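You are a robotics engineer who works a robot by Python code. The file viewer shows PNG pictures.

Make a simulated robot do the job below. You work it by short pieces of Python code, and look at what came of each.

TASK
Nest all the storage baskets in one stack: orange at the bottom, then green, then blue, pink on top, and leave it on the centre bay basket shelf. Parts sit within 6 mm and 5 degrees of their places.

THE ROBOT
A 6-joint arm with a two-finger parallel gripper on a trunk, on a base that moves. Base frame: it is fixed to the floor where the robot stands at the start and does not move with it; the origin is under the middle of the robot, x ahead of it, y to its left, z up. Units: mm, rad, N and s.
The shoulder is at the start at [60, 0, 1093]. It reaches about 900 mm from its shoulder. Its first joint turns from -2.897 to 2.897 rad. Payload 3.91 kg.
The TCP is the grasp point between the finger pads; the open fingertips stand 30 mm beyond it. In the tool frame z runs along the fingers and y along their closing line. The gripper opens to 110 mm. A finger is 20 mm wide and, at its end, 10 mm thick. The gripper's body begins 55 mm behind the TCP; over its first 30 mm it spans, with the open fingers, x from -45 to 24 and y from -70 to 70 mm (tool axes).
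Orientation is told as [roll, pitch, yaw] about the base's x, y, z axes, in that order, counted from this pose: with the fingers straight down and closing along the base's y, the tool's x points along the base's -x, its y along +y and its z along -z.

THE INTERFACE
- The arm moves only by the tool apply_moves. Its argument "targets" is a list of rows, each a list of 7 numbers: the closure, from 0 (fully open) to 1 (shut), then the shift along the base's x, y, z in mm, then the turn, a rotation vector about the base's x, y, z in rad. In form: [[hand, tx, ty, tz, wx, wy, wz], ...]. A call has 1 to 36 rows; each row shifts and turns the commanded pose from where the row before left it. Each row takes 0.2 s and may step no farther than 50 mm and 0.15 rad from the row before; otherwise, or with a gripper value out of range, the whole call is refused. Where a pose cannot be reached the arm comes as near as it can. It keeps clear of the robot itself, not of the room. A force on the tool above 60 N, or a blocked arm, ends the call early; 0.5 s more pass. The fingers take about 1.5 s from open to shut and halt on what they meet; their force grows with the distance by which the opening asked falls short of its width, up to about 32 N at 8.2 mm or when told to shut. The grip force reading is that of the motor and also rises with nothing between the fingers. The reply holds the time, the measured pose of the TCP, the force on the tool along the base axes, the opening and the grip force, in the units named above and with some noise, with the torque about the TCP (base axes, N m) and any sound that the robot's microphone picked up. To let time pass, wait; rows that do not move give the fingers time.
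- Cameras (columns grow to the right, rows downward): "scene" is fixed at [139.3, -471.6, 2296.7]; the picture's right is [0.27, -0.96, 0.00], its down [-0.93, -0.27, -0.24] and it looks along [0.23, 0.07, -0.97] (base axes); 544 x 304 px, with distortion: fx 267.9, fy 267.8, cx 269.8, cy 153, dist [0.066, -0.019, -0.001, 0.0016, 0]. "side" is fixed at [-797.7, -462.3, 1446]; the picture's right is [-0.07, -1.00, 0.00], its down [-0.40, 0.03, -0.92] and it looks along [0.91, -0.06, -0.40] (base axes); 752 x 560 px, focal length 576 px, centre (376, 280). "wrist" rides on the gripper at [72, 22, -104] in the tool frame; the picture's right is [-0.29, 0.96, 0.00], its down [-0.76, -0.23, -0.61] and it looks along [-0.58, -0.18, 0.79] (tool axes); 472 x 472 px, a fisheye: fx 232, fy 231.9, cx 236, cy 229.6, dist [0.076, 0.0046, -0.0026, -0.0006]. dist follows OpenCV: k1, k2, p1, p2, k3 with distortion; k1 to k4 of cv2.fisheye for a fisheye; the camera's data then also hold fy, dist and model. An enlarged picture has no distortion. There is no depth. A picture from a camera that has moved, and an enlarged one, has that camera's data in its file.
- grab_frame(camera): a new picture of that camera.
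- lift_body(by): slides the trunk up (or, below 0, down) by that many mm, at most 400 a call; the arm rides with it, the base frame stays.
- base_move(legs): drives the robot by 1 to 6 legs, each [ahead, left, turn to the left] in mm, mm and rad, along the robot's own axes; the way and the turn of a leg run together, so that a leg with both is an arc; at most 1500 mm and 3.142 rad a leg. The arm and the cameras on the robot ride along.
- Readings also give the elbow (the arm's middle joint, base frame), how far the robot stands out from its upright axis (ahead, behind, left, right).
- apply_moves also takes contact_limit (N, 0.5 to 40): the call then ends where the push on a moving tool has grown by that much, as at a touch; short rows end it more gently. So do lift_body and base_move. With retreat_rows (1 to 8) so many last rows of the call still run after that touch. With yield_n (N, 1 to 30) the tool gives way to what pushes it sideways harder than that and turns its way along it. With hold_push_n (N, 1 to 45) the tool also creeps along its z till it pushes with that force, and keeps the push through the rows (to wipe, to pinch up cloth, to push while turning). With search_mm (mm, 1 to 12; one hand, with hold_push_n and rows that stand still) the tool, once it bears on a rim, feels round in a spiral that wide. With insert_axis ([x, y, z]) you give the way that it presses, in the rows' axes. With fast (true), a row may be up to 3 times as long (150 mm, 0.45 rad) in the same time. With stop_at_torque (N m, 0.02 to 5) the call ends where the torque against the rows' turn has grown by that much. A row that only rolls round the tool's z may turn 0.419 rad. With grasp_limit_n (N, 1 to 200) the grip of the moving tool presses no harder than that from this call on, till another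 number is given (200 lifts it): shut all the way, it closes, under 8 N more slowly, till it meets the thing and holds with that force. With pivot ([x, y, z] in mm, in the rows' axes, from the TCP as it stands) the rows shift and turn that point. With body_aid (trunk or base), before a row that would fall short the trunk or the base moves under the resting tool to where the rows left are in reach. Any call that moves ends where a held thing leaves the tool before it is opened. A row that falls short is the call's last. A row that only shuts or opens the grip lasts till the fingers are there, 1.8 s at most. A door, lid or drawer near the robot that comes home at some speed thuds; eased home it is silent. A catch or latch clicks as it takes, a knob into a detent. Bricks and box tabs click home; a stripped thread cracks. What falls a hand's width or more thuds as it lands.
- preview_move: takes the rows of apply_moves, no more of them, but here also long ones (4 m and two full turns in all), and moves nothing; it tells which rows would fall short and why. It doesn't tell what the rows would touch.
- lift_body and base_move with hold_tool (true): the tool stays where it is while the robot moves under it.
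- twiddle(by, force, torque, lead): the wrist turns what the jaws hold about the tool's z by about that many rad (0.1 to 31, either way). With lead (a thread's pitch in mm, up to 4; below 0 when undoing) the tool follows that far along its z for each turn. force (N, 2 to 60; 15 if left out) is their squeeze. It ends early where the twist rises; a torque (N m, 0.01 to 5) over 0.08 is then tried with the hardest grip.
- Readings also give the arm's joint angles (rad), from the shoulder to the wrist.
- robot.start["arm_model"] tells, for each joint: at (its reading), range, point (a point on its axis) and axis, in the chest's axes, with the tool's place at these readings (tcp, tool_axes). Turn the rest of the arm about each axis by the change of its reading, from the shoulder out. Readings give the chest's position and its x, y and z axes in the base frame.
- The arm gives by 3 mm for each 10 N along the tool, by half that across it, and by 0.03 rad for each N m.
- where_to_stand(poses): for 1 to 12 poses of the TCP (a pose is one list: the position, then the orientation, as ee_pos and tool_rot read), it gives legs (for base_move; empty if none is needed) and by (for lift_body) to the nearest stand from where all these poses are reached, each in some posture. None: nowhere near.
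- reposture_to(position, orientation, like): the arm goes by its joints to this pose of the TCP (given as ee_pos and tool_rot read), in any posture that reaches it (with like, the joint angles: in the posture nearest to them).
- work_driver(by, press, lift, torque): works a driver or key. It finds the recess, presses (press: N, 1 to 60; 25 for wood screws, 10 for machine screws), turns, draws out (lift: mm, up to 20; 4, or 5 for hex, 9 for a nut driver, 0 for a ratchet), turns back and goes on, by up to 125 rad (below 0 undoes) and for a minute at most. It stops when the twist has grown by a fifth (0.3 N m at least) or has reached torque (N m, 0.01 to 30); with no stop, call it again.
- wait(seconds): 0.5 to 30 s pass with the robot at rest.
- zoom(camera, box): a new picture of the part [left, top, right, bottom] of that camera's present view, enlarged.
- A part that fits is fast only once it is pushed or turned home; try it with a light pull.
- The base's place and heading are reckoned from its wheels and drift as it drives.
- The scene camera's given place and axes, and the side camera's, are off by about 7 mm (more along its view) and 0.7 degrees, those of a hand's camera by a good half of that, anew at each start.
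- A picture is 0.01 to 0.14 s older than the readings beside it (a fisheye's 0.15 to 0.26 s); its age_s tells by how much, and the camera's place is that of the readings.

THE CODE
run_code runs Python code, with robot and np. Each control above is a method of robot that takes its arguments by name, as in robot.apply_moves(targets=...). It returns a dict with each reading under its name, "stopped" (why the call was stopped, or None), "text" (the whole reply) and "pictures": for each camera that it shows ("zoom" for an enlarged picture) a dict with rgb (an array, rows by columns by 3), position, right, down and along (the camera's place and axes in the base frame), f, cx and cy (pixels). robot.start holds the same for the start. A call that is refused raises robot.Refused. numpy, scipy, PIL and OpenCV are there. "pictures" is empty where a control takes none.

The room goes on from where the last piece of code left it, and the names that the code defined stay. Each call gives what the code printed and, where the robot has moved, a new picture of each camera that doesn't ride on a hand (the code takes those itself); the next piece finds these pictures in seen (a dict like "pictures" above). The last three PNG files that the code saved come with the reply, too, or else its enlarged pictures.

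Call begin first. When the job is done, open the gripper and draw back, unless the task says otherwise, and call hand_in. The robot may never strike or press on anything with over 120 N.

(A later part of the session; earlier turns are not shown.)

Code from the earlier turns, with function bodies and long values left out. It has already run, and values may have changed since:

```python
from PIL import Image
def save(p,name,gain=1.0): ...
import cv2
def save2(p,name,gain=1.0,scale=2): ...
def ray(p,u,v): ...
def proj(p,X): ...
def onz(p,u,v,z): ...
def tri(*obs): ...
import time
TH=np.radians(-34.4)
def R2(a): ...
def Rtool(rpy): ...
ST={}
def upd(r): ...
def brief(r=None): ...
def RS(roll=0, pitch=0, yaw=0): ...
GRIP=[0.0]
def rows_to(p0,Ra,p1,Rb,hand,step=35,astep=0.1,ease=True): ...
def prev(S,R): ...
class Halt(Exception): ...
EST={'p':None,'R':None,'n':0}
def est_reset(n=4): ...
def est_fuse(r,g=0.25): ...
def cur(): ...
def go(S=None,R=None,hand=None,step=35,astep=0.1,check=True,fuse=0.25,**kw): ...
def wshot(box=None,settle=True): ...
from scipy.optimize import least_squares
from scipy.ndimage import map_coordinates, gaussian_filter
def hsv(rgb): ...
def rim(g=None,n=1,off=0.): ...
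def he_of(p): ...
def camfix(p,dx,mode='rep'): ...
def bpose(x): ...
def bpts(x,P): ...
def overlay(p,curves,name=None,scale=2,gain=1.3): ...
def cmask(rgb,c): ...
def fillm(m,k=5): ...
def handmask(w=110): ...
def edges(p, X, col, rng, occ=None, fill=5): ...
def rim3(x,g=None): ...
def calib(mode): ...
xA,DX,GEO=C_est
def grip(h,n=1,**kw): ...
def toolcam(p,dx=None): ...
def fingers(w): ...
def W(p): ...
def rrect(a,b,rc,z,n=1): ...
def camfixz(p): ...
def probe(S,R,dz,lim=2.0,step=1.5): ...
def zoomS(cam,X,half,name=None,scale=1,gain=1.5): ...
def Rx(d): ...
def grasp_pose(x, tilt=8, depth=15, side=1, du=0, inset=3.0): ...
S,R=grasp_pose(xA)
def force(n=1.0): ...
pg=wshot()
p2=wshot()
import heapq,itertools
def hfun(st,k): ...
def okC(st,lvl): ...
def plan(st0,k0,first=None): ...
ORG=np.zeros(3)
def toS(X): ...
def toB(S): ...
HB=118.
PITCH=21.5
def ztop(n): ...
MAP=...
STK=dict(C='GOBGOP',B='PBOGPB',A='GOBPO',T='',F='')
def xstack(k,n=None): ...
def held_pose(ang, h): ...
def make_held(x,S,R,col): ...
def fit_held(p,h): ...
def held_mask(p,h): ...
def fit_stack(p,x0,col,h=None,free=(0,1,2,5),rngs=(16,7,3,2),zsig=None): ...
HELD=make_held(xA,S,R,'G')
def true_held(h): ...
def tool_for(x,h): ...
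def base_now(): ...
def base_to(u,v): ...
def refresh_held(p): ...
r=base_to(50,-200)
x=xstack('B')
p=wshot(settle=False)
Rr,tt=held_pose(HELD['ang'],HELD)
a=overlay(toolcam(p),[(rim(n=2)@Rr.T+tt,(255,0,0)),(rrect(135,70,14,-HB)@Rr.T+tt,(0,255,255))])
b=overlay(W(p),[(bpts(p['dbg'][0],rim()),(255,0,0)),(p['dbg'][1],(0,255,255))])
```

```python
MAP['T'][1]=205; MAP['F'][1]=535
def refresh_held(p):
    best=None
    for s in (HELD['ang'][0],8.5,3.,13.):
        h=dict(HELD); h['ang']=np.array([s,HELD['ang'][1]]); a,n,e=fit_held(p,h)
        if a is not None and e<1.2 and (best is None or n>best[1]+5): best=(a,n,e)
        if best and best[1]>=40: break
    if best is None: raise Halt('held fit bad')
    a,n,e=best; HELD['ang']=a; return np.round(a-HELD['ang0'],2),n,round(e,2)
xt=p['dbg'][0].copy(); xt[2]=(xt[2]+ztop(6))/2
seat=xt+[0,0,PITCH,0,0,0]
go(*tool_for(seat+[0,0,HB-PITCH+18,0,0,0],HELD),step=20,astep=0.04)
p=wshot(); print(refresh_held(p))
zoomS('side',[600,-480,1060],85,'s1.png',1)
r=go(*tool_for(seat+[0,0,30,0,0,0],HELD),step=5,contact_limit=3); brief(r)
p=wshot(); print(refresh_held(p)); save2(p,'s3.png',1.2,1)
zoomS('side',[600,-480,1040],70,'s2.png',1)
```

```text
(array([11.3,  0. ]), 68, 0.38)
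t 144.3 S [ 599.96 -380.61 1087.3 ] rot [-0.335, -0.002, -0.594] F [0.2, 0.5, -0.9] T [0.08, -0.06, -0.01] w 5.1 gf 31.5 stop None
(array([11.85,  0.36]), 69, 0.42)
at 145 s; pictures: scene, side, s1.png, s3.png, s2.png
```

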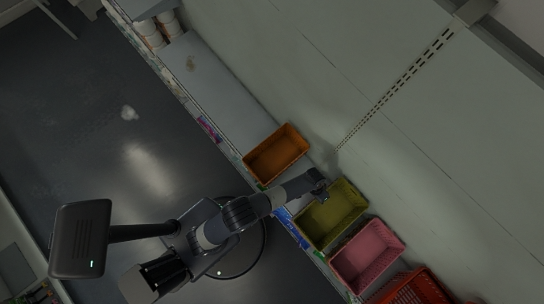

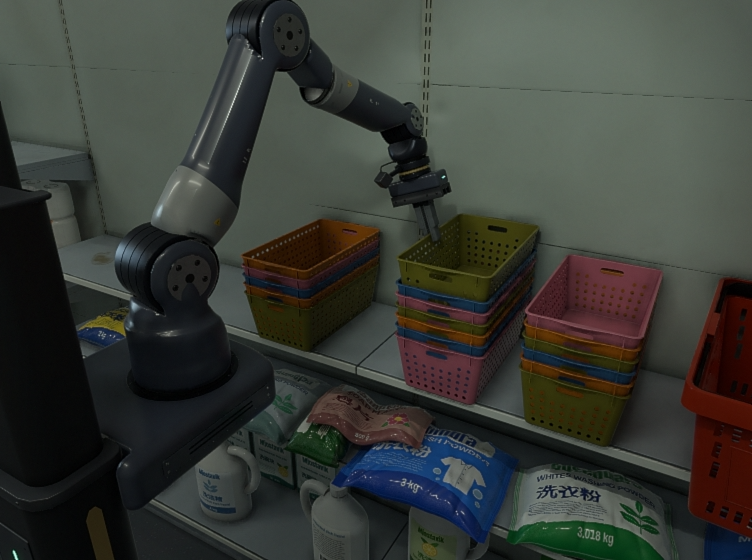

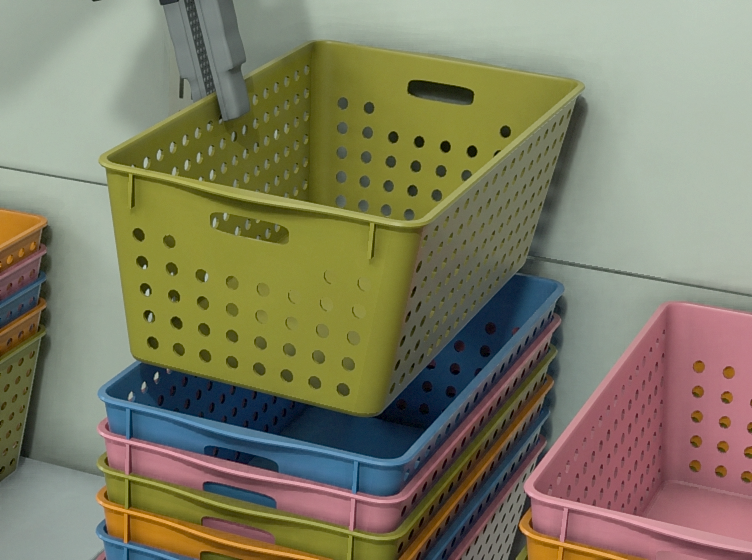

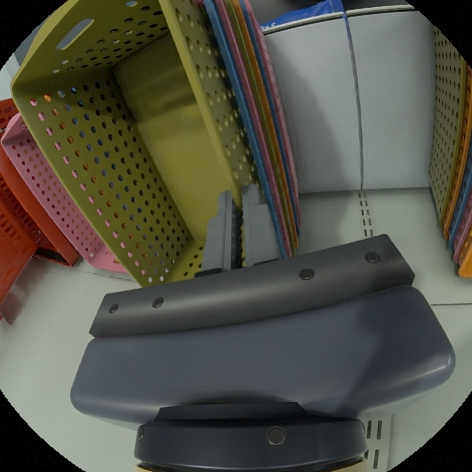

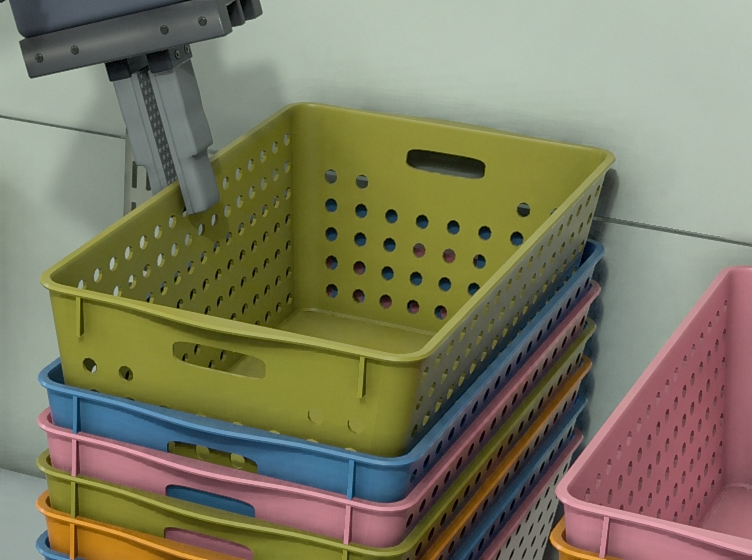

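```python
HELD['ang']=HELD['ang0']+[11.3,0.2]
S1,R1=tool_for(seat,HELD); print(S1)
r=go(S1+[0,0,8],R1,step=4,contact_limit=3); brief(r)
if not r['stopped']:
    r=go(S1+[0,0,-4],R1,step=1.5,contact_limit=2.5); brief(r)
print(force(0.5), toS(EST['p'])-S1)
zoomS('side',[600,-480,1030],60,'s1.png',1)
p=wshot(); print(refresh_held(p))
```

```text
[ 599.84 -380.41 1057.89]
t 146.9 S [ 599.54 -380.53 1064.  ] rot [-0.337, -0.009, -0.595] F [0.5, -1.0, -0.2] T [0.09, -0.1, 0.02] w 5.1 gf 32.0 stop None
t 148.8 S [ 599.31 -379.84 1059.7 ] rot [-0.338, -0.004, -0.598] F [0.6, 0.8, -0.9] T [0.1, 0.06, -0.04] w 5.1 gf 31.8 stop stopped in row 7: the force on the tool changed by as much as was asked; the commanded pose now lies on the row's line, as far along as the tool got
(array([-1.09,  0.71, -0.8 ]), array([0.09, 0.07, 0.  ])) [-0.48  0.49  1.86]
Traceback (most recent call last):
  File "code26", line 9, in <module>
    p=wshot(); print(refresh_held(p))
                     ~~~~~~~~~~~~^^^
  File "code25", line 9, in refresh_held
    if best is None: raise Halt('held fit bad')
                     ^^^^^^^^^^^^^^^^^^^^^^^^^^
Halt: held fit bad
at 151 s; pictures: scene, side, s1.png
```

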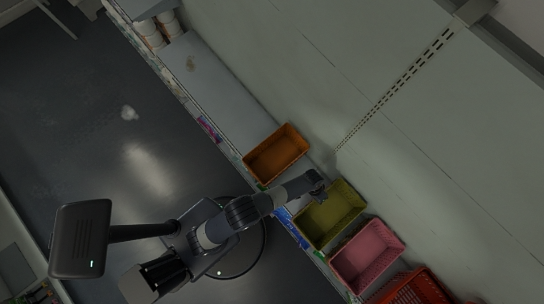

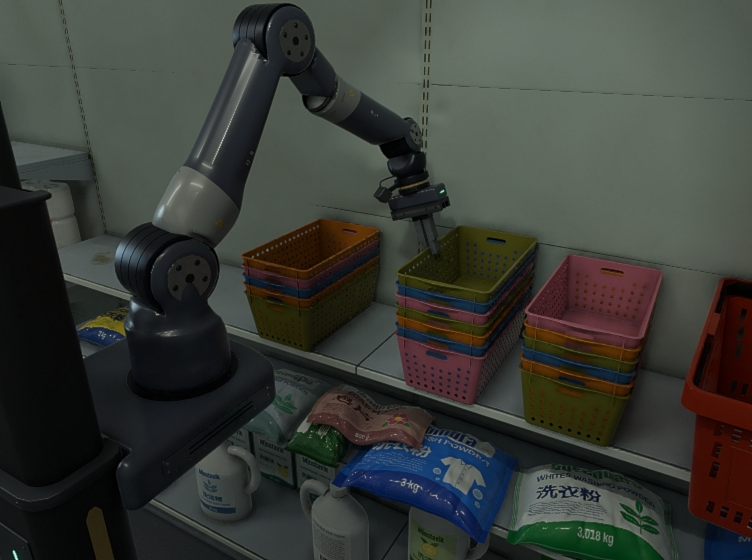

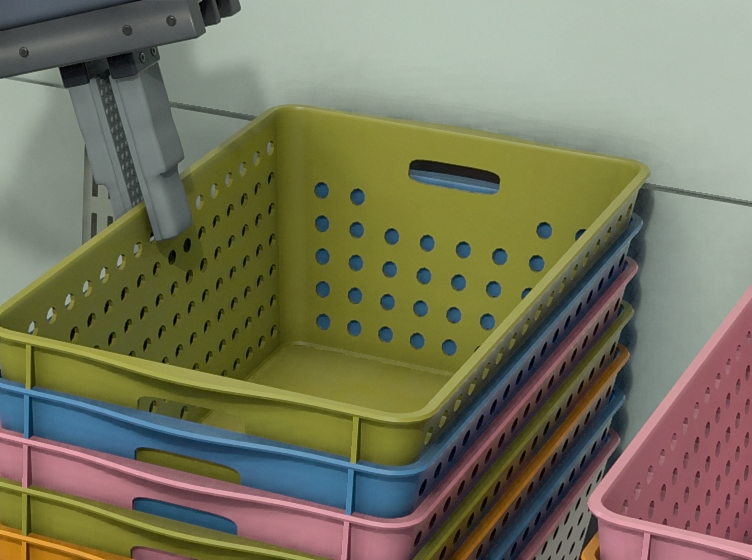

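```python
pfail=p
for s in (8,10,12,14):
    h=dict(HELD); h['ang']=np.array([s,-.5]); print(s,fit_held(p,h))
grip(0.76); brief()
pS=toS(EST['p']); zt=EST['R'][:,2]@R2(TH)
go(pS-zt*45,step=12)
STK['B']+='G'; HELD=None
def view(k,n=None,dz=210):
    x=xstack(k,n); go([x[0]-2,x[1]+5,x[2]+dz],RS(0,0,x[5])); return wshot()
p=view('B'); print(fit_stack(p,xstack('B'),'G')); print(fit_stack(p,xstack('B'),'G',free=range(6)))
a=overlay(W(p),[(bpts(p['dbg'][0],rim()),(255,0,0)),(p['dbg'][1],(0,255,255))])
Image.fromarray(np.hstack([a,overlay(W(pfail),[])])).save('s1.png')
zoomS('side',[560,-480,980],85,'s2.png',1)
```

```text
8 (array([10.93, -0.11]), 69, 1.2803289825457034)
10 (array([10.95, -0.09]), 69, 1.3152374813863417)
12 (array([10.97, -0.12]), 69, 1.3103357138152392)
14 (array([10.94, -0.11]), 69, 1.2987168267185438)
t 151.6 S [ 599.84 -380.08 1059.7 ] rot [-0.332, -0.012, -0.594] F [-0.4, 1.0, 0.1] T [-0.04, 0.02, 0.02] w 26.0 gf 0.0 stop None
(array([ 603.47, -477.34, 1063.38,    0.  ,    0.  ,    0.44]), 87, 0.7372746489435922)
(array([ 604.59, -474.88, 1054.66,   -2.84,    5.92,    1.39]), 85, 0.8561996023885742)
at 156 s; pictures: scene, side, s1.png, s2.png
```

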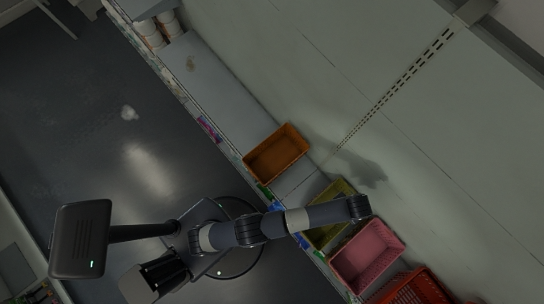

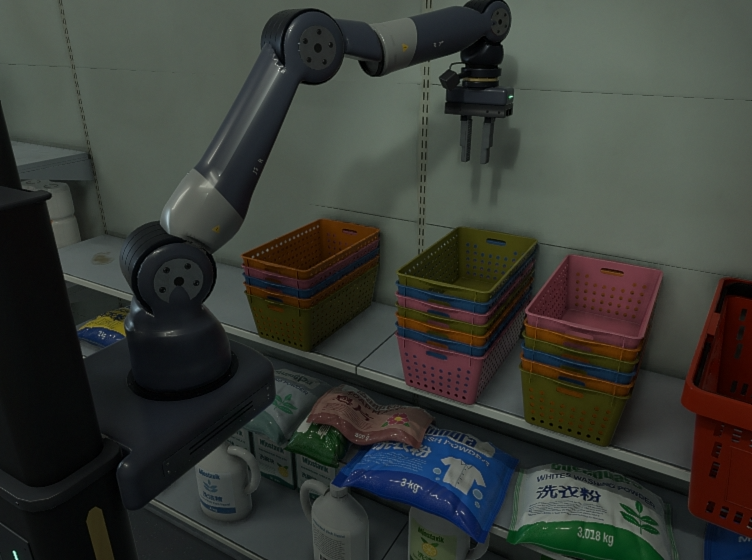

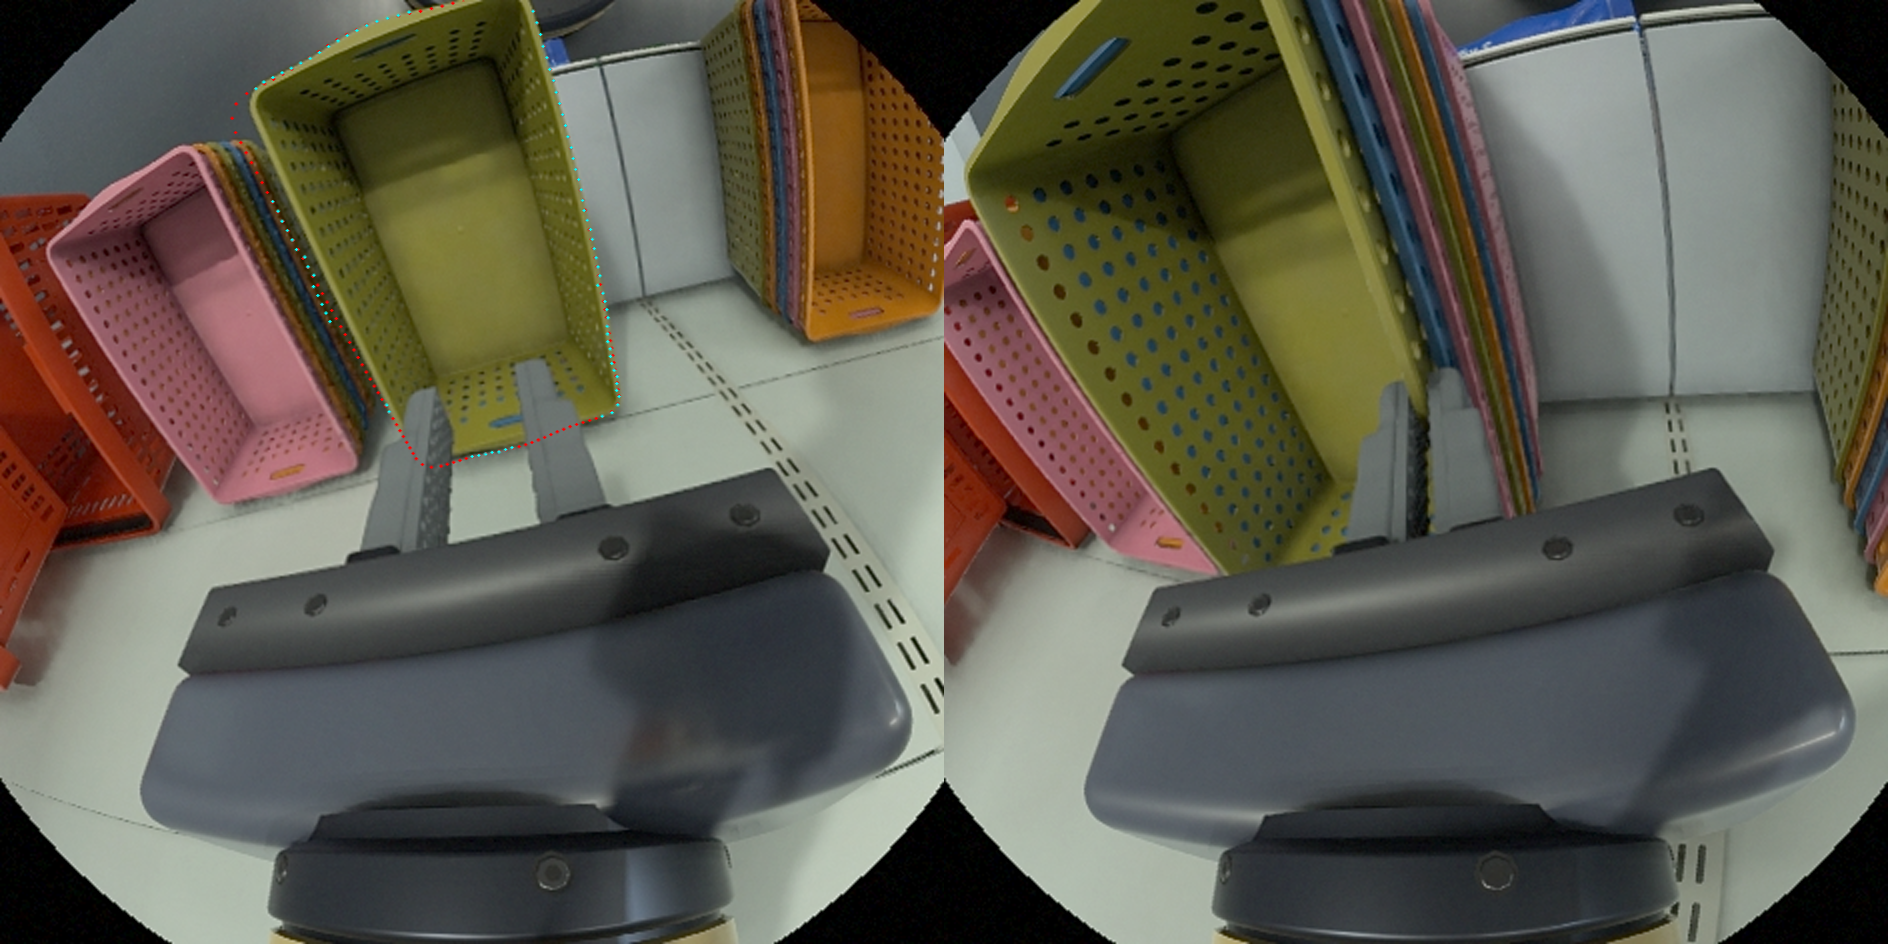

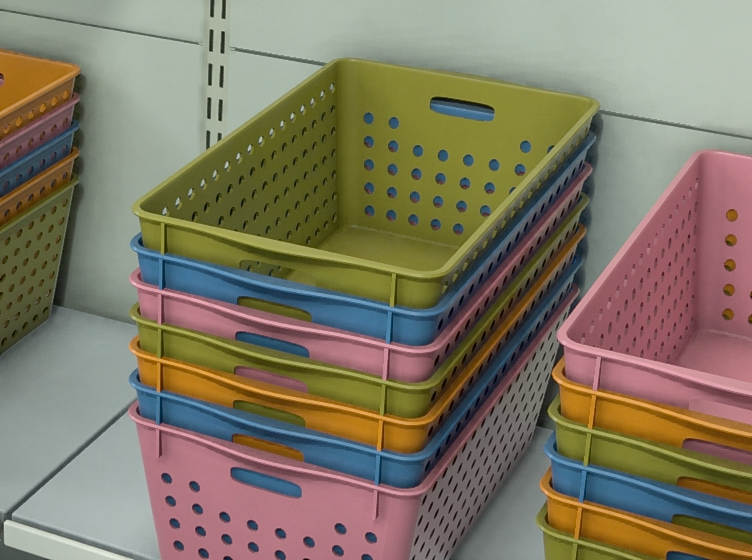

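```python
def fit_stack(p,x0,col,h=None,span=(18,18,2.0)):
    q=W(p); occ=handmask(p['w'])
    if h is not None: occ=occ|held_mask(p,h)
    m=fillm(cmask(p['rgb'],col),5).astype(np.float32); q[('m',col,5)]=m
    ms=cv2.GaussianBlur(m,(0,0),0.8); ok=(1-occ).astype(np.float32)
    x=np.array(x0,float); X,Xo,Xt=rim3(x); uv=proj(q,X); t=proj(q,Xt)-uv; t/=np.linalg.norm(t,axis=1)[:,None]
    n=np.c_[t[:,1],-t[:,0]]; n*=np.sign(((proj(q,Xo)-uv)*n).sum(1))[:,None]
    J=[(proj(q,bpts(x+np.eye(6)[k],rim()))-uv) for k in (0,1,5)]
    G=np.array(list(itertools.product(np.arange(-span[0],span[0]+.1,1.5),np.arange(-span[1],span[1]+.1,1.5),np.arange(-span[2],span[2]+.01,0.5))))
    U=uv[None]+np.einsum('gk,knc->gnc',G,np.array(J))
    def samp(im,A): return cv2.remap(im,A[...,0].astype(np.float32),A[...,1].astype(np.float32),cv2.INTER_LINEAR,borderValue=0)
    I,O=U-2*n,U+2*n
    sc_=((samp(ms,I)-samp(ms,O))*samp(ok,I)*samp(ok,O)).sum(1)
    x[[0,1,5]]+=G[np.argmax(sc_)]
    def refine(x,free,rng):
        x=x.copy()
        i,mm,nn=edges(q,rim3(x),col,rng,occ)
        if len(i)<15: return None,i,mm,None
        P=rim()[i]
        def res(v):
            y=x.copy(); y[free]=v; return ((proj(q,bpts(y,P))-mm)*nn).sum(1)
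        x[free]=least_squares(res,x[free],loss='cauchy',f_scale=0.8).x
        return x,i,mm,res(x[free])
    for rng in (3,2.5):
        x,i,mm,r=refine(x,[0,1,5],rng)
        if x is None: raise Halt('stack fit: few edges')
    xz,iz,mz,rz=refine(x,[0,1,2,5],2.5); xz,iz,mz,rz=refine(xz,[0,1,2,5],2.0)
    P=rim()[i]; a,b=GEO['a'],GEO['b']
    cnt=dict(L=int((P[:,1]>b-1).sum()),R=int((P[:,1]<-b+1).sum()),F=int((P[:,0]<-a+1).sum()),K=int((P[:,0]>a-1).sum()))
    p['dbg']=(x.copy(),mm)
    return dict(x=x,xz=xz,rms=round(float(np.sqrt(np.mean(r**2))),2),rmsz=round(float(np.sqrt(np.mean(rz**2))),2),cnt=cnt)
def showfit(f): return f"x={f['x'][[0,1,2,5]]} rms={f['rms']} | zfree={f['xz'][[0,1,2,5]]} rms={f['rmsz']} {f['cnt']}"
def fit_held(p,h):
    q=toolcam(p); occ=handmask(p['w']); P=rim(n=2); Po=rim(n=2,off=1.); sel=(P[:,1]<-GEO['b']+0.5); P=P[sel];Po=Po[sel]; Pt=P+[1,0,0]
    m=fillm(cmask(p['rgb'],h['col']),9).astype(np.float32); q[('m',h['col'],9)]=m; ok=(1-occ).astype(np.float32)
    def samp(im,A): return cv2.remap(im,A[None,:,0].astype(np.float32),A[None,:,1].astype(np.float32),cv2.INTER_LINEAR,borderValue=0)[0]
    best=(-1e9,None)
    for s in np.arange(-3,20,0.5):
        for pt in (-3,-1.5,0,1.5):
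            Rr,tt=held_pose([s,pt],h); uv=proj(q,P@Rr.T+tt); t=np.gradient(uv,axis=0); t/=np.linalg.norm(t,axis=1)[:,None]
            n=np.c_[t[:,1],-t[:,0]]; n*=np.sign(-n[:,0])[:,None]
            I,O=uv-2*n,uv+2*n; v=((0.5*samp(m,I)+0.5*samp(m,uv-5*n)-samp(m,O))*samp(ok,I)*samp(ok,O)).sum()
            if v>best[0]: best=(v,[s,pt])
    ang=np.array(best[1],float)
    for rng in (4,2.5):
        Rr,tt=held_pose(ang,h); i,mm,n=edges(q,tuple(A@Rr.T+tt for A in(P,Po,Pt)),h['col'],rng,occ,fill=9)
        if len(i)<12: return None,len(i),99
        def res(a):
            Rr,tt=held_pose(a,h); return np.r_[((proj(q,P[i]@Rr.T+tt)-mm)*n).sum(1),(a[1]+.5)*0.7]
        ang=least_squares(res,ang,loss='cauchy',f_scale=0.7).x
    return ang,len(i),float(1.48*np.median(np.abs(res(ang)[:-1])))
def refresh_held(p):
    a,n,e=fit_held(p,HELD)
    if a is None or e>1.3 or n<20: raise Halt(f'held fit bad {a} {n} {e}')
    HELD['ang']=a; return np.round(a-HELD['ang0'],2),n,round(e,2)
t0=time.time(); f=fit_stack(p,xstack('B'),'G'); print(showfit(f),time.time()-t0)
for k,c in (('A','O'),('C','P')): print(k,showfit(fit_stack(dict(p),xstack(k),c)))
hh=make_held(xA,S,R,'G')
for q in (pg,p2,pfail): t0=time.time(); print(fit_held(q,hh),time.time()-t0)
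overlay(W(p),[(bpts(p['dbg'][0],rim()),(255,0,0)),(p['dbg'][1],(0,255,255))],'s1.png');
```

```text
x=[ 597.85 -473.82 1043.5     0.38] rms=0.68 | zfree=[ 598.6  -474.26 1046.29    0.34] rms=0.53 {'L': 42, 'R': 4, 'F': 17, 'K': 8} 0.15714383125305176
A x=[ 599.85 -105.24 1000.5     0.66] rms=1.02 | zfree=[ 572.92 -134.07 1041.94    0.68] rms=0.81 {'L': 0, 'R': 37, 'F': 0, 'K': 26}
C x=[ 601.74 -709.67 1022.     -0.68] rms=0.73 | zfree=[ 601.9  -710.72 1020.42   -0.6 ] rms=0.68 {'L': 42, 'R': 4, 'F': 16, 'K': 26}
(array([-0.88, -0.67]), 46, 0.15297335072578772) 0.047173261642456055
(array([ 2.5 , -0.31]), 53, 0.7427915523281732) 0.05010032653808594
(array([10.93, -0.12]), 69, 0.8862743663356838) 0.05289268493652344
at 156 s; pictures: s1.png
```

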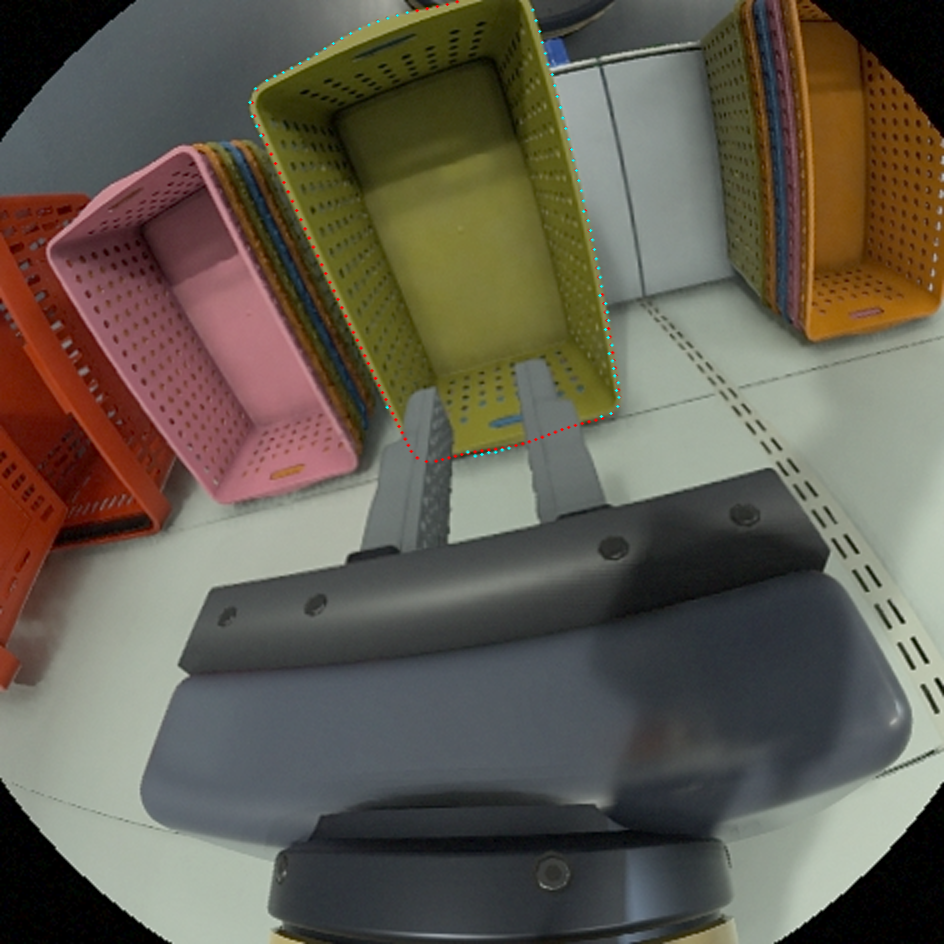

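```python
MAP['B']=np.array([598.,-474,0.3]); MAP['C']=np.array([601.8,-710,-0.6])
MOVED=[False]
def relocate(k,f,yawgain=0.5):
    global TH,ORG
    x=f['x'].copy(); Bp=toB(x[:3]); yawB=TH+np.radians(x[5])
    if MOVED[0]:
        d=x[[0,1,5]]-MAP[k]; print('  drift',d)
        TH=TH+np.radians(yawgain*d[2]); O=Bp-R2(TH)@np.array([MAP[k][0],MAP[k][1],x[2]]); ORG=np.array([O[0],O[1],0]); MOVED[0]=False
    x[:3]=toB_inv=toS(Bp); x[5]=np.degrees(yawB-TH); MAP[k]=x[[0,1,5]].copy(); return x
def ensure_base(k,lo=-150,hi=270,u=50):
    bu,bv,bh=base_now(); vc=MAP[k][1]
    if vc+lo-15<=bv<=vc+hi+15 and abs(bu-u)<14: return
    base_to(u,float(np.clip(bv,vc+lo,vc+hi))); MOVED[0]=True
def clear_z(v0,v1):
    lo,hi=min(v0,v1)-230,max(v0,v1)+230
    return max([ztop(len(STK[k])) for k in STK if STK[k] and lo<MAP[k][1]<hi]+[800.])
def goodfit(f,zt=7):
    c=f['cnt']
    if f['rms']>1.3 or c['L']<20 or c['F']+c['K']<10: raise Halt('stack fit doubtful '+showfit(f))
    if min(c['F'],c['K'])>=4 and abs(f['xz'][2]-f['x'][2])>zt: raise Halt('stack height unexpected '+showfit(f))
LOG={}
def pick(k,depth=16):
    global HELD
    col=STK[k][-1]; pS=toS(EST['p'])
    zsafe=clear_z(pS[1],MAP[k][1])+100
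    if pS[2]<zsafe: go([pS[0],pS[1],zsafe])
    ensure_base(k)
    if GRIP[0]!=0.76: grip(0.76)
    x=xstack(k); pS=toS(EST['p']); zv=x[2]+215
    if zv<zsafe: go([x[0]-2,x[1]+5,zsafe],RS(0,0,x[5]),step=45)
    go([x[0]-2,x[1]+5,zv],RS(0,0,x[5]),step=45); p=wshot(); LOG['view']=p
    f=fit_stack(p,x,col); print(' pick',k,col,len(STK[k]),showfit(f)); goodfit(f)
    x=relocate(k,f)
    S,R=grasp_pose(x,depth=depth); zt=R[:,2]@R2(TH)
    go(S-zt*32,R,step=40)
    r=go(S,R,step=5,contact_limit=3.5)
    if r['stopped']: raise Halt('touched on the way to the grasp: '+r['text'])
    p=wshot(); LOG['pre']=p; h=make_held(x,S,R,col); a,n,e=fit_held(p,h)
    if a is None or n<20 or e>1.2 or abs(a[0]+0.8)>1.6: print('  pre-grasp fit',a,n,e); a=np.array([-0.8,-0.6])
    h['ang0']=a.copy(); h['ang']=a.copy()
    grip(0.9); r=grip(1.0)
    if not 3.5<r['width']<7: raise Halt('odd width '+r['text'])
    HELD=h; STK[k]=STK[k][:-1]
    r=go(S+[-1,0,40],R,step=10)
    if r['force'][2]<-4.5: raise Halt('heavy '+r['text'])
    r=go(S+[-10,0,HB+22],R,step=22)
    p=wshot(); LOG['lift']=p
    print('  ang0',a,'w',r['width'],'Fz',ST['force'][2],'held',refresh_held(p))
pick('A')
Image.fromarray(np.hstack([overlay(W(LOG['view']),[(bpts(LOG['view']['dbg'][0],rim()),(255,0,0))]),
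   overlay(W(LOG['lift']),[(toB([[u,v,797] for u in (465,475,765,775) for v in range(0,700,10)]),(255,0,0))])])).save('s1.png')
print(base_now(),TH,ORG)
```

```text
pick A O 5 x=[ 603.9   -92.72 1000.5     0.13] rms=0.34 | zfree=[ 603.8   -92.74 1000.1     0.14] rms=0.31 {'L': 42, 'R': 33, 'F': 23, 'K': 8}
  ang0 [-0.19 -0.39] w 4.6 Fz -0.7 held (array([ 2.24, -0.04]), 51, 0.07)
(np.float64(50.186491985657064), np.float64(-200.02858801224784), np.float64(-0.002606737313950669)) -0.6003932626860493 [0. 0. 0.]
at 169 s; pictures: scene, side, s1.png
```

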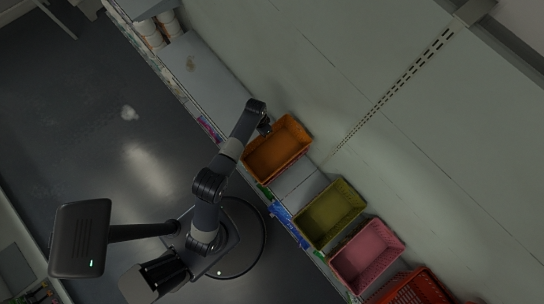

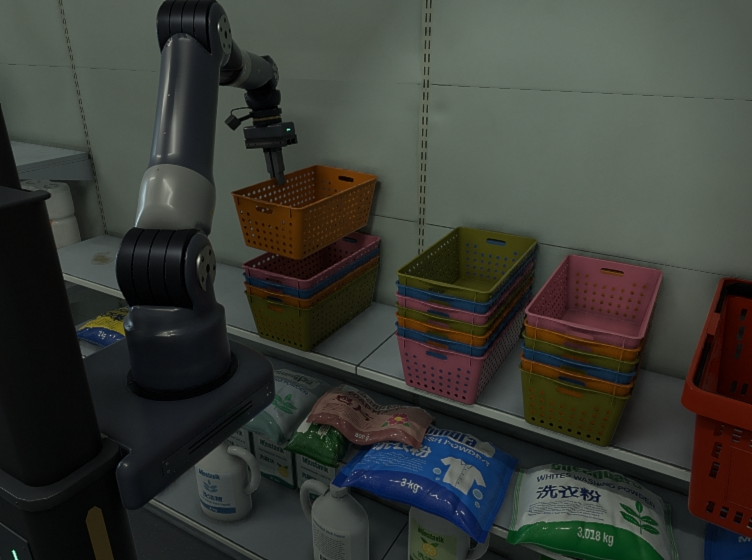

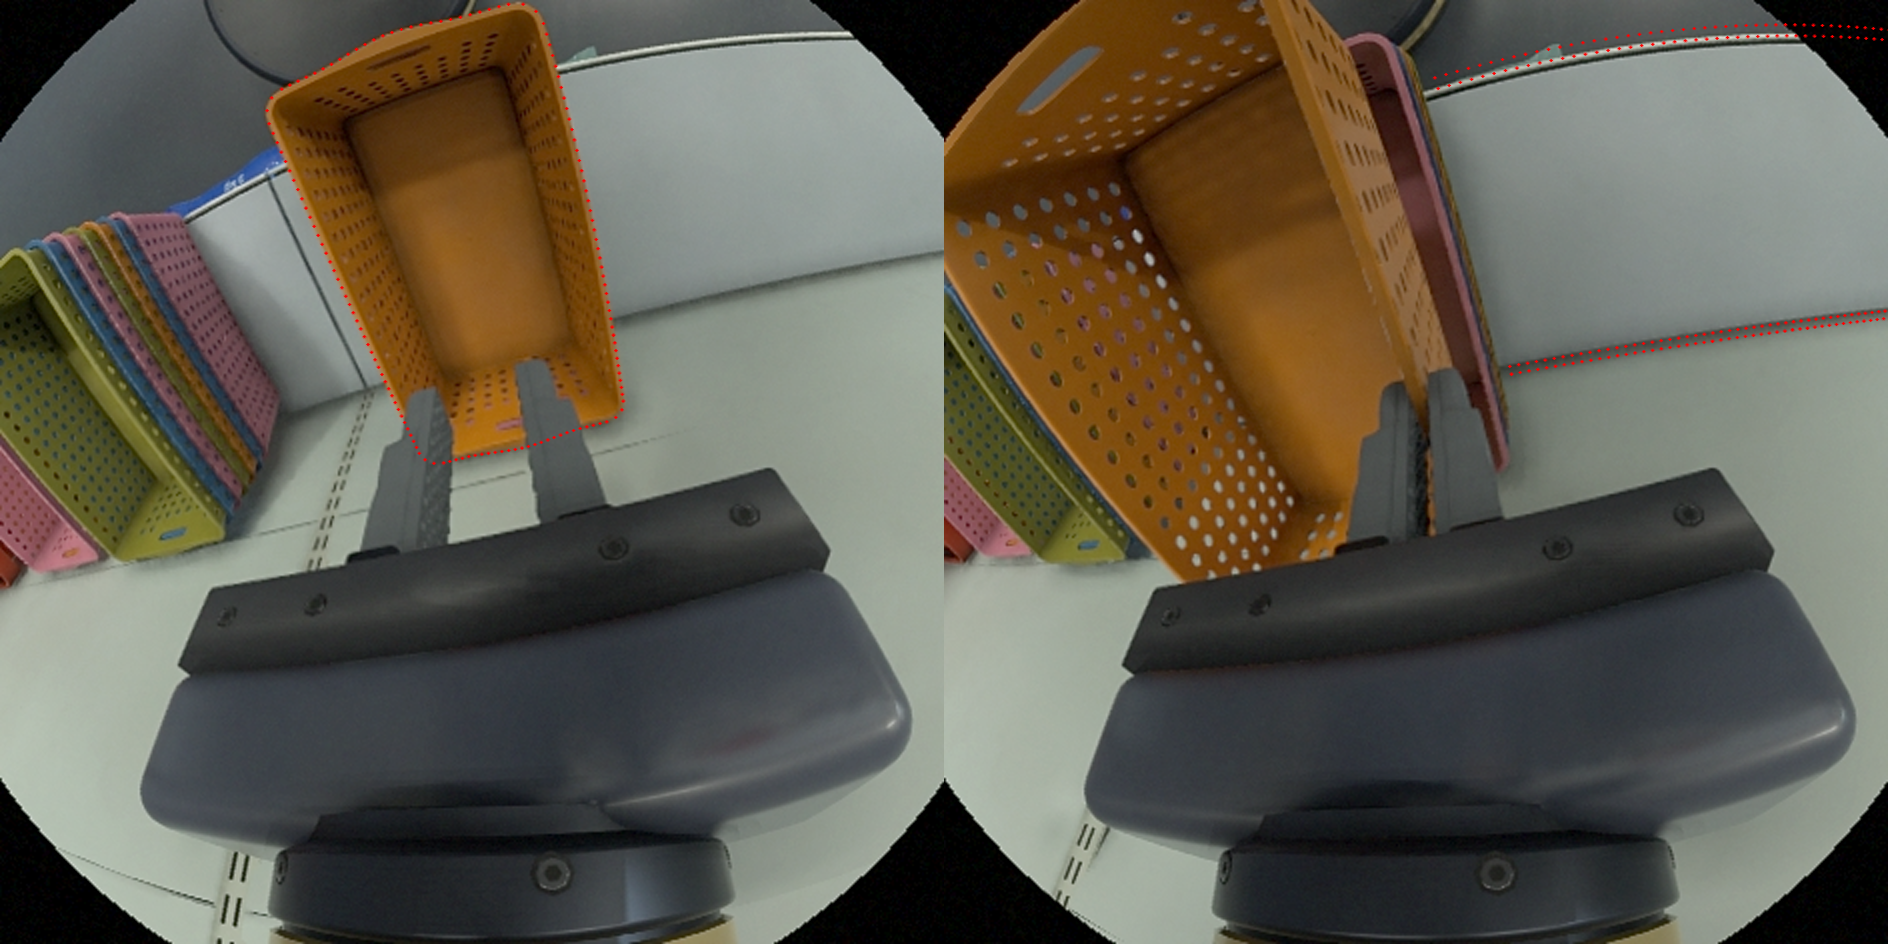

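```python
def shelfline(p,vs,ur=(470,500)):
    q=W(p); g=p['rgb'].astype(np.float32).mean(2); us=np.arange(ur[0],ur[1],0.5); out=[]
    for v in vs:
        prof=0
        for dv in (-8,-4,0,4,8):
            uv=proj(q,toB([[u,v+dv,797] for u in us])); prof=prof+map_coordinates(g,[uv[:,1],uv[:,0]],order=1,cval=0)
        if (prof>0).all(): out.append((v,us[np.argmin(prof[16:])+16],us[np.argmax(prof)]))
    return np.array(out)
print(shelfline(LOG['lift'],range(40,400,40)).T)
def carry_to(k):
    pS=toS(EST['p']); Rr,tt=true_held(HELD); c=toS(EST['p']+EST['R']@tt)
    z=max(c[2],clear_z(c[1],MAP[k][1]-85)+HB+48)
    if z>c[2]+3: go([pS[0],pS[1],pS[2]+z-c[2]],step=25)
    return z
z=carry_to('F'); ensure_base('F',lo=-60); print(base_now())
p=wshot(); print(refresh_held(p))
go(*tool_for(np.array([585,535,1060,0,0,0]),HELD),step=25,astep=0.04)
p=wshot(); print(refresh_held(p)); print(shelfline(p,range(620,900,30)).T)
overlay(W(p),[(toB([[u,v,797] for u in (475,765,775) for v in range(500,930,10)]+[[u,917,797] for u in range(480,770,10)]),(255,0,0))],'s1.png');
```

```text
[[ 40.   80.  120.  160.  200.  240.  280.  320.  360. ]
 [481.5 481.5 481.  481.  481.  480.5 480.5 480.  486.5]
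 [475.5 475.5 475.5 475.5 475.  475.  475.  474.5 499.5]]
(np.float64(45.30318527323557), np.float64(473.8679050158376), np.float64(-0.0036067373139506698))
(array([3.38, 0.45]), 54, 0.31)
(array([4.52, 0.47]), 56, 0.25)
[[620.  650.  680.  710.  740.  770.  800.  830.  860.  890. ]
 [480.  480.  480.  479.5 480.  479.5 479.5 479.5 479.5 479.5]
 [474.  474.  474.  473.5 473.5 473.5 473.5 473.5 473.5 493. ]]
at 178 s; pictures: scene, side, s1.png
```

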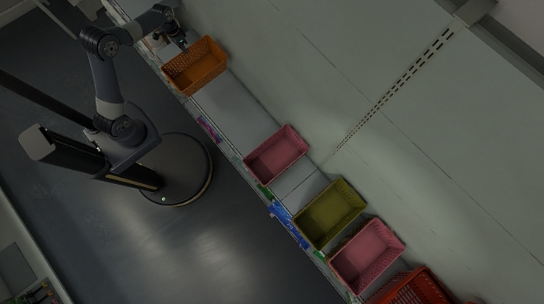

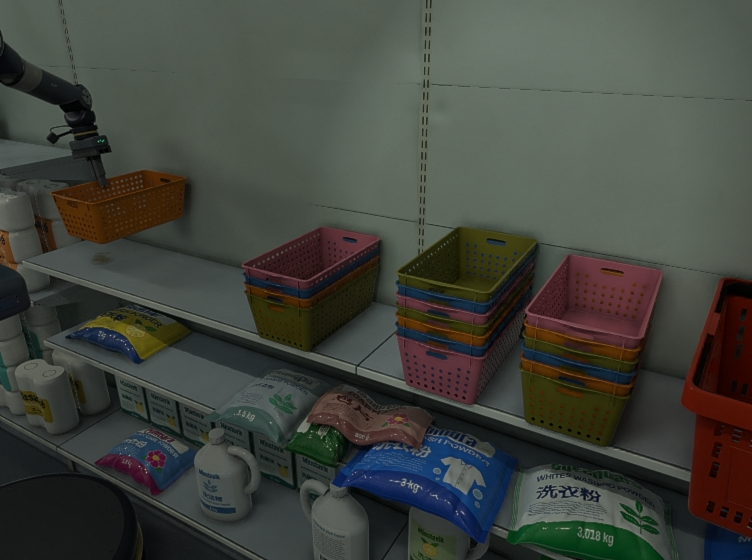

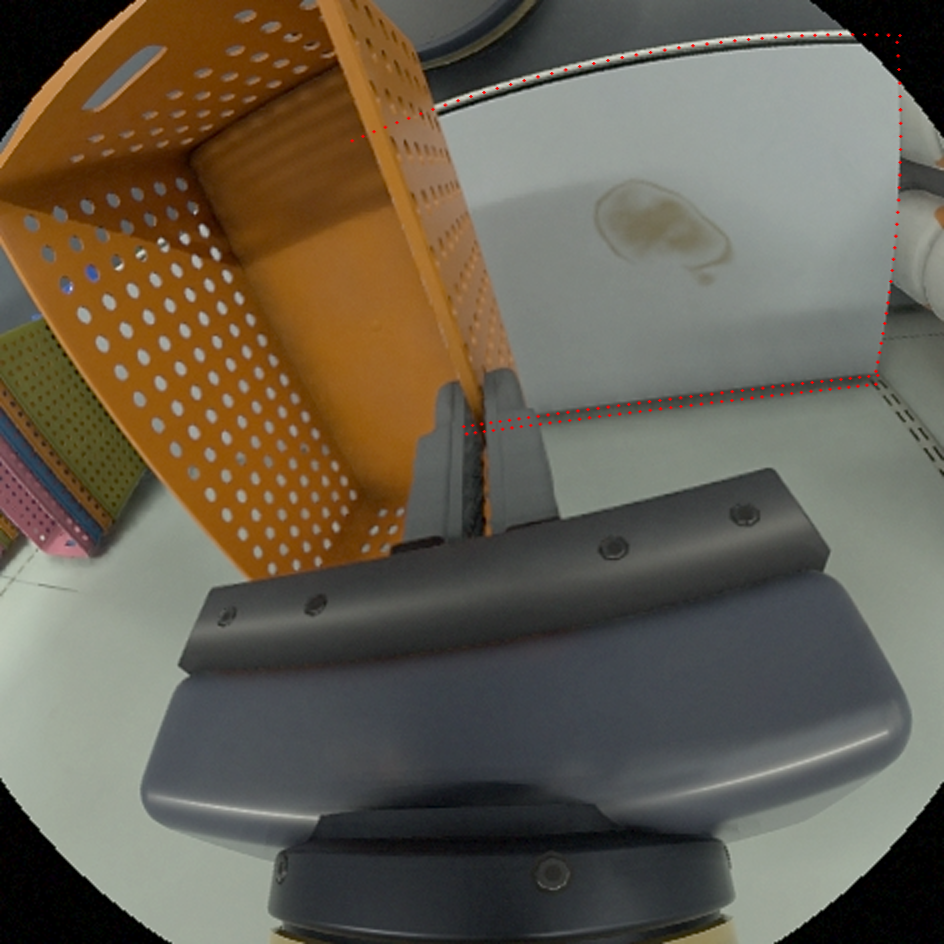

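```python
MAP['F']=np.array([597.,535,0.15]); MOVED[0]=False
def lower_release(k,seat,onshelf=False):
    global HELD
    top=30 if onshelf else HB-PITCH+18
    go(*tool_for(seat+[0,0,top,0,0,0],HELD),step=22,astep=0.04)
    p=wshot(); a=refresh_held(p); LOG['hover']=p
    if not onshelf:
        r=go(*tool_for(seat+[0,0,40,0,0,0],HELD),step=5,contact_limit=3)
        if r['stopped']: raise Halt('touch while entering '+r['text'])
        p=wshot(); a2=refresh_held(p)
    else: a2=a
    S1,R1=tool_for(seat,HELD)
    r=go(S1+[0,0,7],R1,step=4,contact_limit=3)
    if r['stopped']: raise Halt('early touch %s '%(toS(EST['p'])-S1)+r['text'])
    r=go(S1+[0,0,-5],R1,step=1.5,contact_limit=2.5)
    dz=(toS(EST['p'])-S1)[2]
    print('  sag',a[0],a2[0],'seated at dz',round(dz,1),'touch',bool(r['stopped']),'F',ST['force'])
    if dz>5.5: raise Halt('seat too high')
    grip(0.76)
    pS=toS(EST['p']); zt=EST['R'][:,2]@R2(TH)
    STK[k]+=HELD['col']; HELD=None
    go(pS-zt*45,step=14)
def verify(k):
    x=xstack(k); go([x[0]-2,x[1]+5,x[2]+215],RS(0,0,x[5]),step=45); p=wshot(); LOG['ver']=p
    f=fit_stack(p,x,STK[k][-1]); print('  verify',k,STK[k],showfit(f)); goodfit(f); relocate(k,f); return f
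lower_release('F',xstack('F',1),onshelf=True)
verify('F')
overlay(W(LOG['ver']),[(bpts(LOG['ver']['dbg'][0],rim()),(255,0,0))],'s1.png')
zoomS('side',[600,535,860],55,'s2.png',1);
```

```text
sag [6.57 0.41] [6.57 0.41] seated at dz 0.1 touch True F [0.3, 1.0, -1.3]
  verify F O x=[597.36 533.24 914.5   -0.1 ] rms=0.25 | zfree=[597.35 533.26 914.6   -0.09] rms=0.25 {'L': 42, 'R': 33, 'F': 25, 'K': 8}
at 190 s; pictures: scene, side, s1.png, s2.png
```

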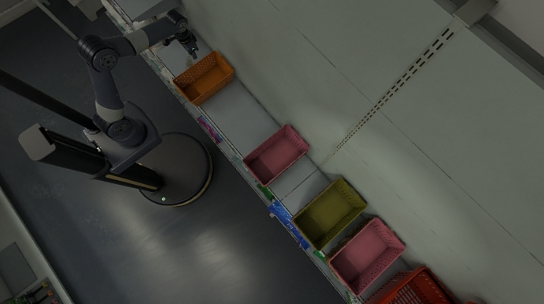

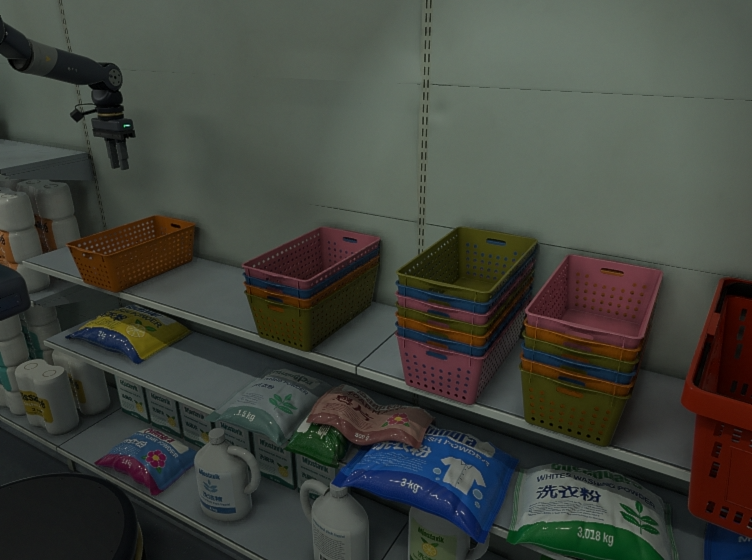

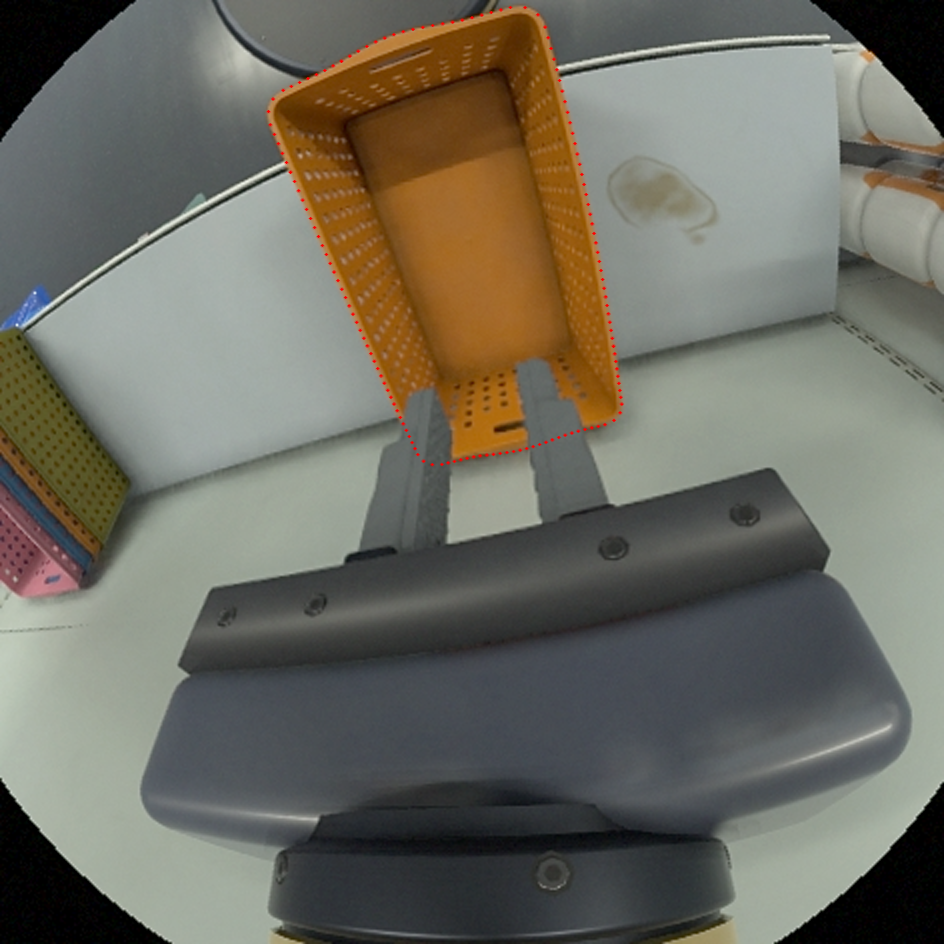

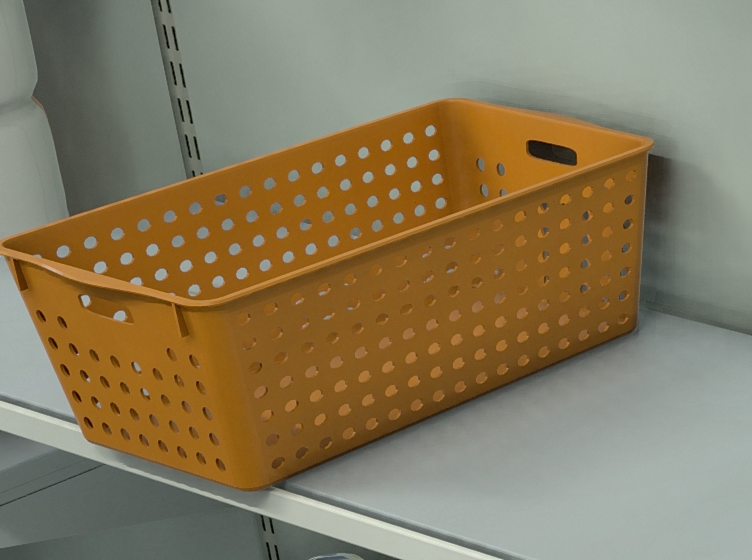

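```python
def place(k,lo=-70,hi=230,u=50):
    z=carry_to(k); ensure_base(k,lo,hi,u)
    p=wshot(); refresh_held(p)
    if not STK[k]:
        x=xstack(k,1); go(*tool_for(np.array([x[0]-15,x[1],z,0,0,x[5]]),HELD),step=28,astep=0.04)
        p=wshot(); refresh_held(p); sl=shelfline(p,x[1]+np.arange(100,220,20)); print('  shelf line',sl.T)
        d=np.median(sl[:,1])-481
        if abs(d)>8: raise Halt('shelf line off')
        x[0]+=d; MAP[k][0]=x[0]; MOVED[0]=False
        go(*tool_for(x+[-6,0,70,0,0,0],HELD),step=22,astep=0.04)
        lower_release(k,x,onshelf=True)
    else:
        x=xstack(k); zv=max(x[2]+HB+48,clear_z(x[1]-80,x[1]-80)+HB+48 if k!='F' else 0)
        if z>zv+10: go(*tool_for(np.array([x[0]-14,x[1]-80,z,0,0,x[5]]),HELD),step=28,astep=0.04)
        go(*tool_for(np.array([x[0]-14,x[1]-80,zv,0,0,x[5]]),HELD),step=28,astep=0.04)
        p=wshot(); refresh_held(p); LOG['tgt']=p
        f=fit_stack(p,x,STK[k][-1],HELD); print(' place',k,HELD['col'],showfit(f)); goodfit(f)
        x=relocate(k,f)
        lower_release(k,x+[0,0,PITCH,0,0,0])
    return verify(k)
def sheet(keys=('view','tgt','ver')):
    ims=[]
    for k in keys:
        p=LOG.get(k)
        if p is None: continue
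        ims.append(overlay(W(p),[(bpts(p['dbg'][0],rim()),(255,0,0))] if 'dbg' in p else [],scale=1.3)[:420])
    Image.fromarray(np.hstack(ims)).save('s1.png')
def move(a,b,**kw):
    LOG.clear()
    try:
        pick(a); place(b,**kw)
    finally:
        if LOG: sheet()
        print(STK,'base',np.round(base_now(),3))
move('A','T')
```

```text
pick A P 4 x=[602.38 -94.48 979.     0.04] rms=0.51 | zfree=[602.22 -94.44 978.22   0.07] rms=0.51 {'L': 41, 'R': 33, 'F': 23, 'K': 8}
  drift [-1.51 -1.76 -0.08]
  pre-grasp fit None 6 99
  ang0 [-0.8 -0.6] w 4.8 Fz -1.6 held (array([2.04, 0.4 ]), 48, 0.24)
  shelf line [[305.  325.  345.  365.  385.  405. ]
 [479.  479.  479.  479.  479.  479. ]
 [473.5 473.5 473.5 473.  473.  473. ]]
  sag [ 8.71 -0.  ] [ 8.71 -0.  ] seated at dz 0.5 touch True F [0.2, 0.2, -0.9]
  verify T P x=[598.   201.65 914.5    0.18] rms=0.44 | zfree=[598.26 201.6  915.5    0.15] rms=0.4 {'L': 42, 'R': 33, 'F': 24, 'K': 8}
{'C': 'GOBGOP', 'B': 'PBOGPBG', 'A': 'GOB', 'T': 'P', 'F': 'O'} base [ 52.6  185.43   0.  ]
at 226 s; pictures: scene, side, s1.png
```

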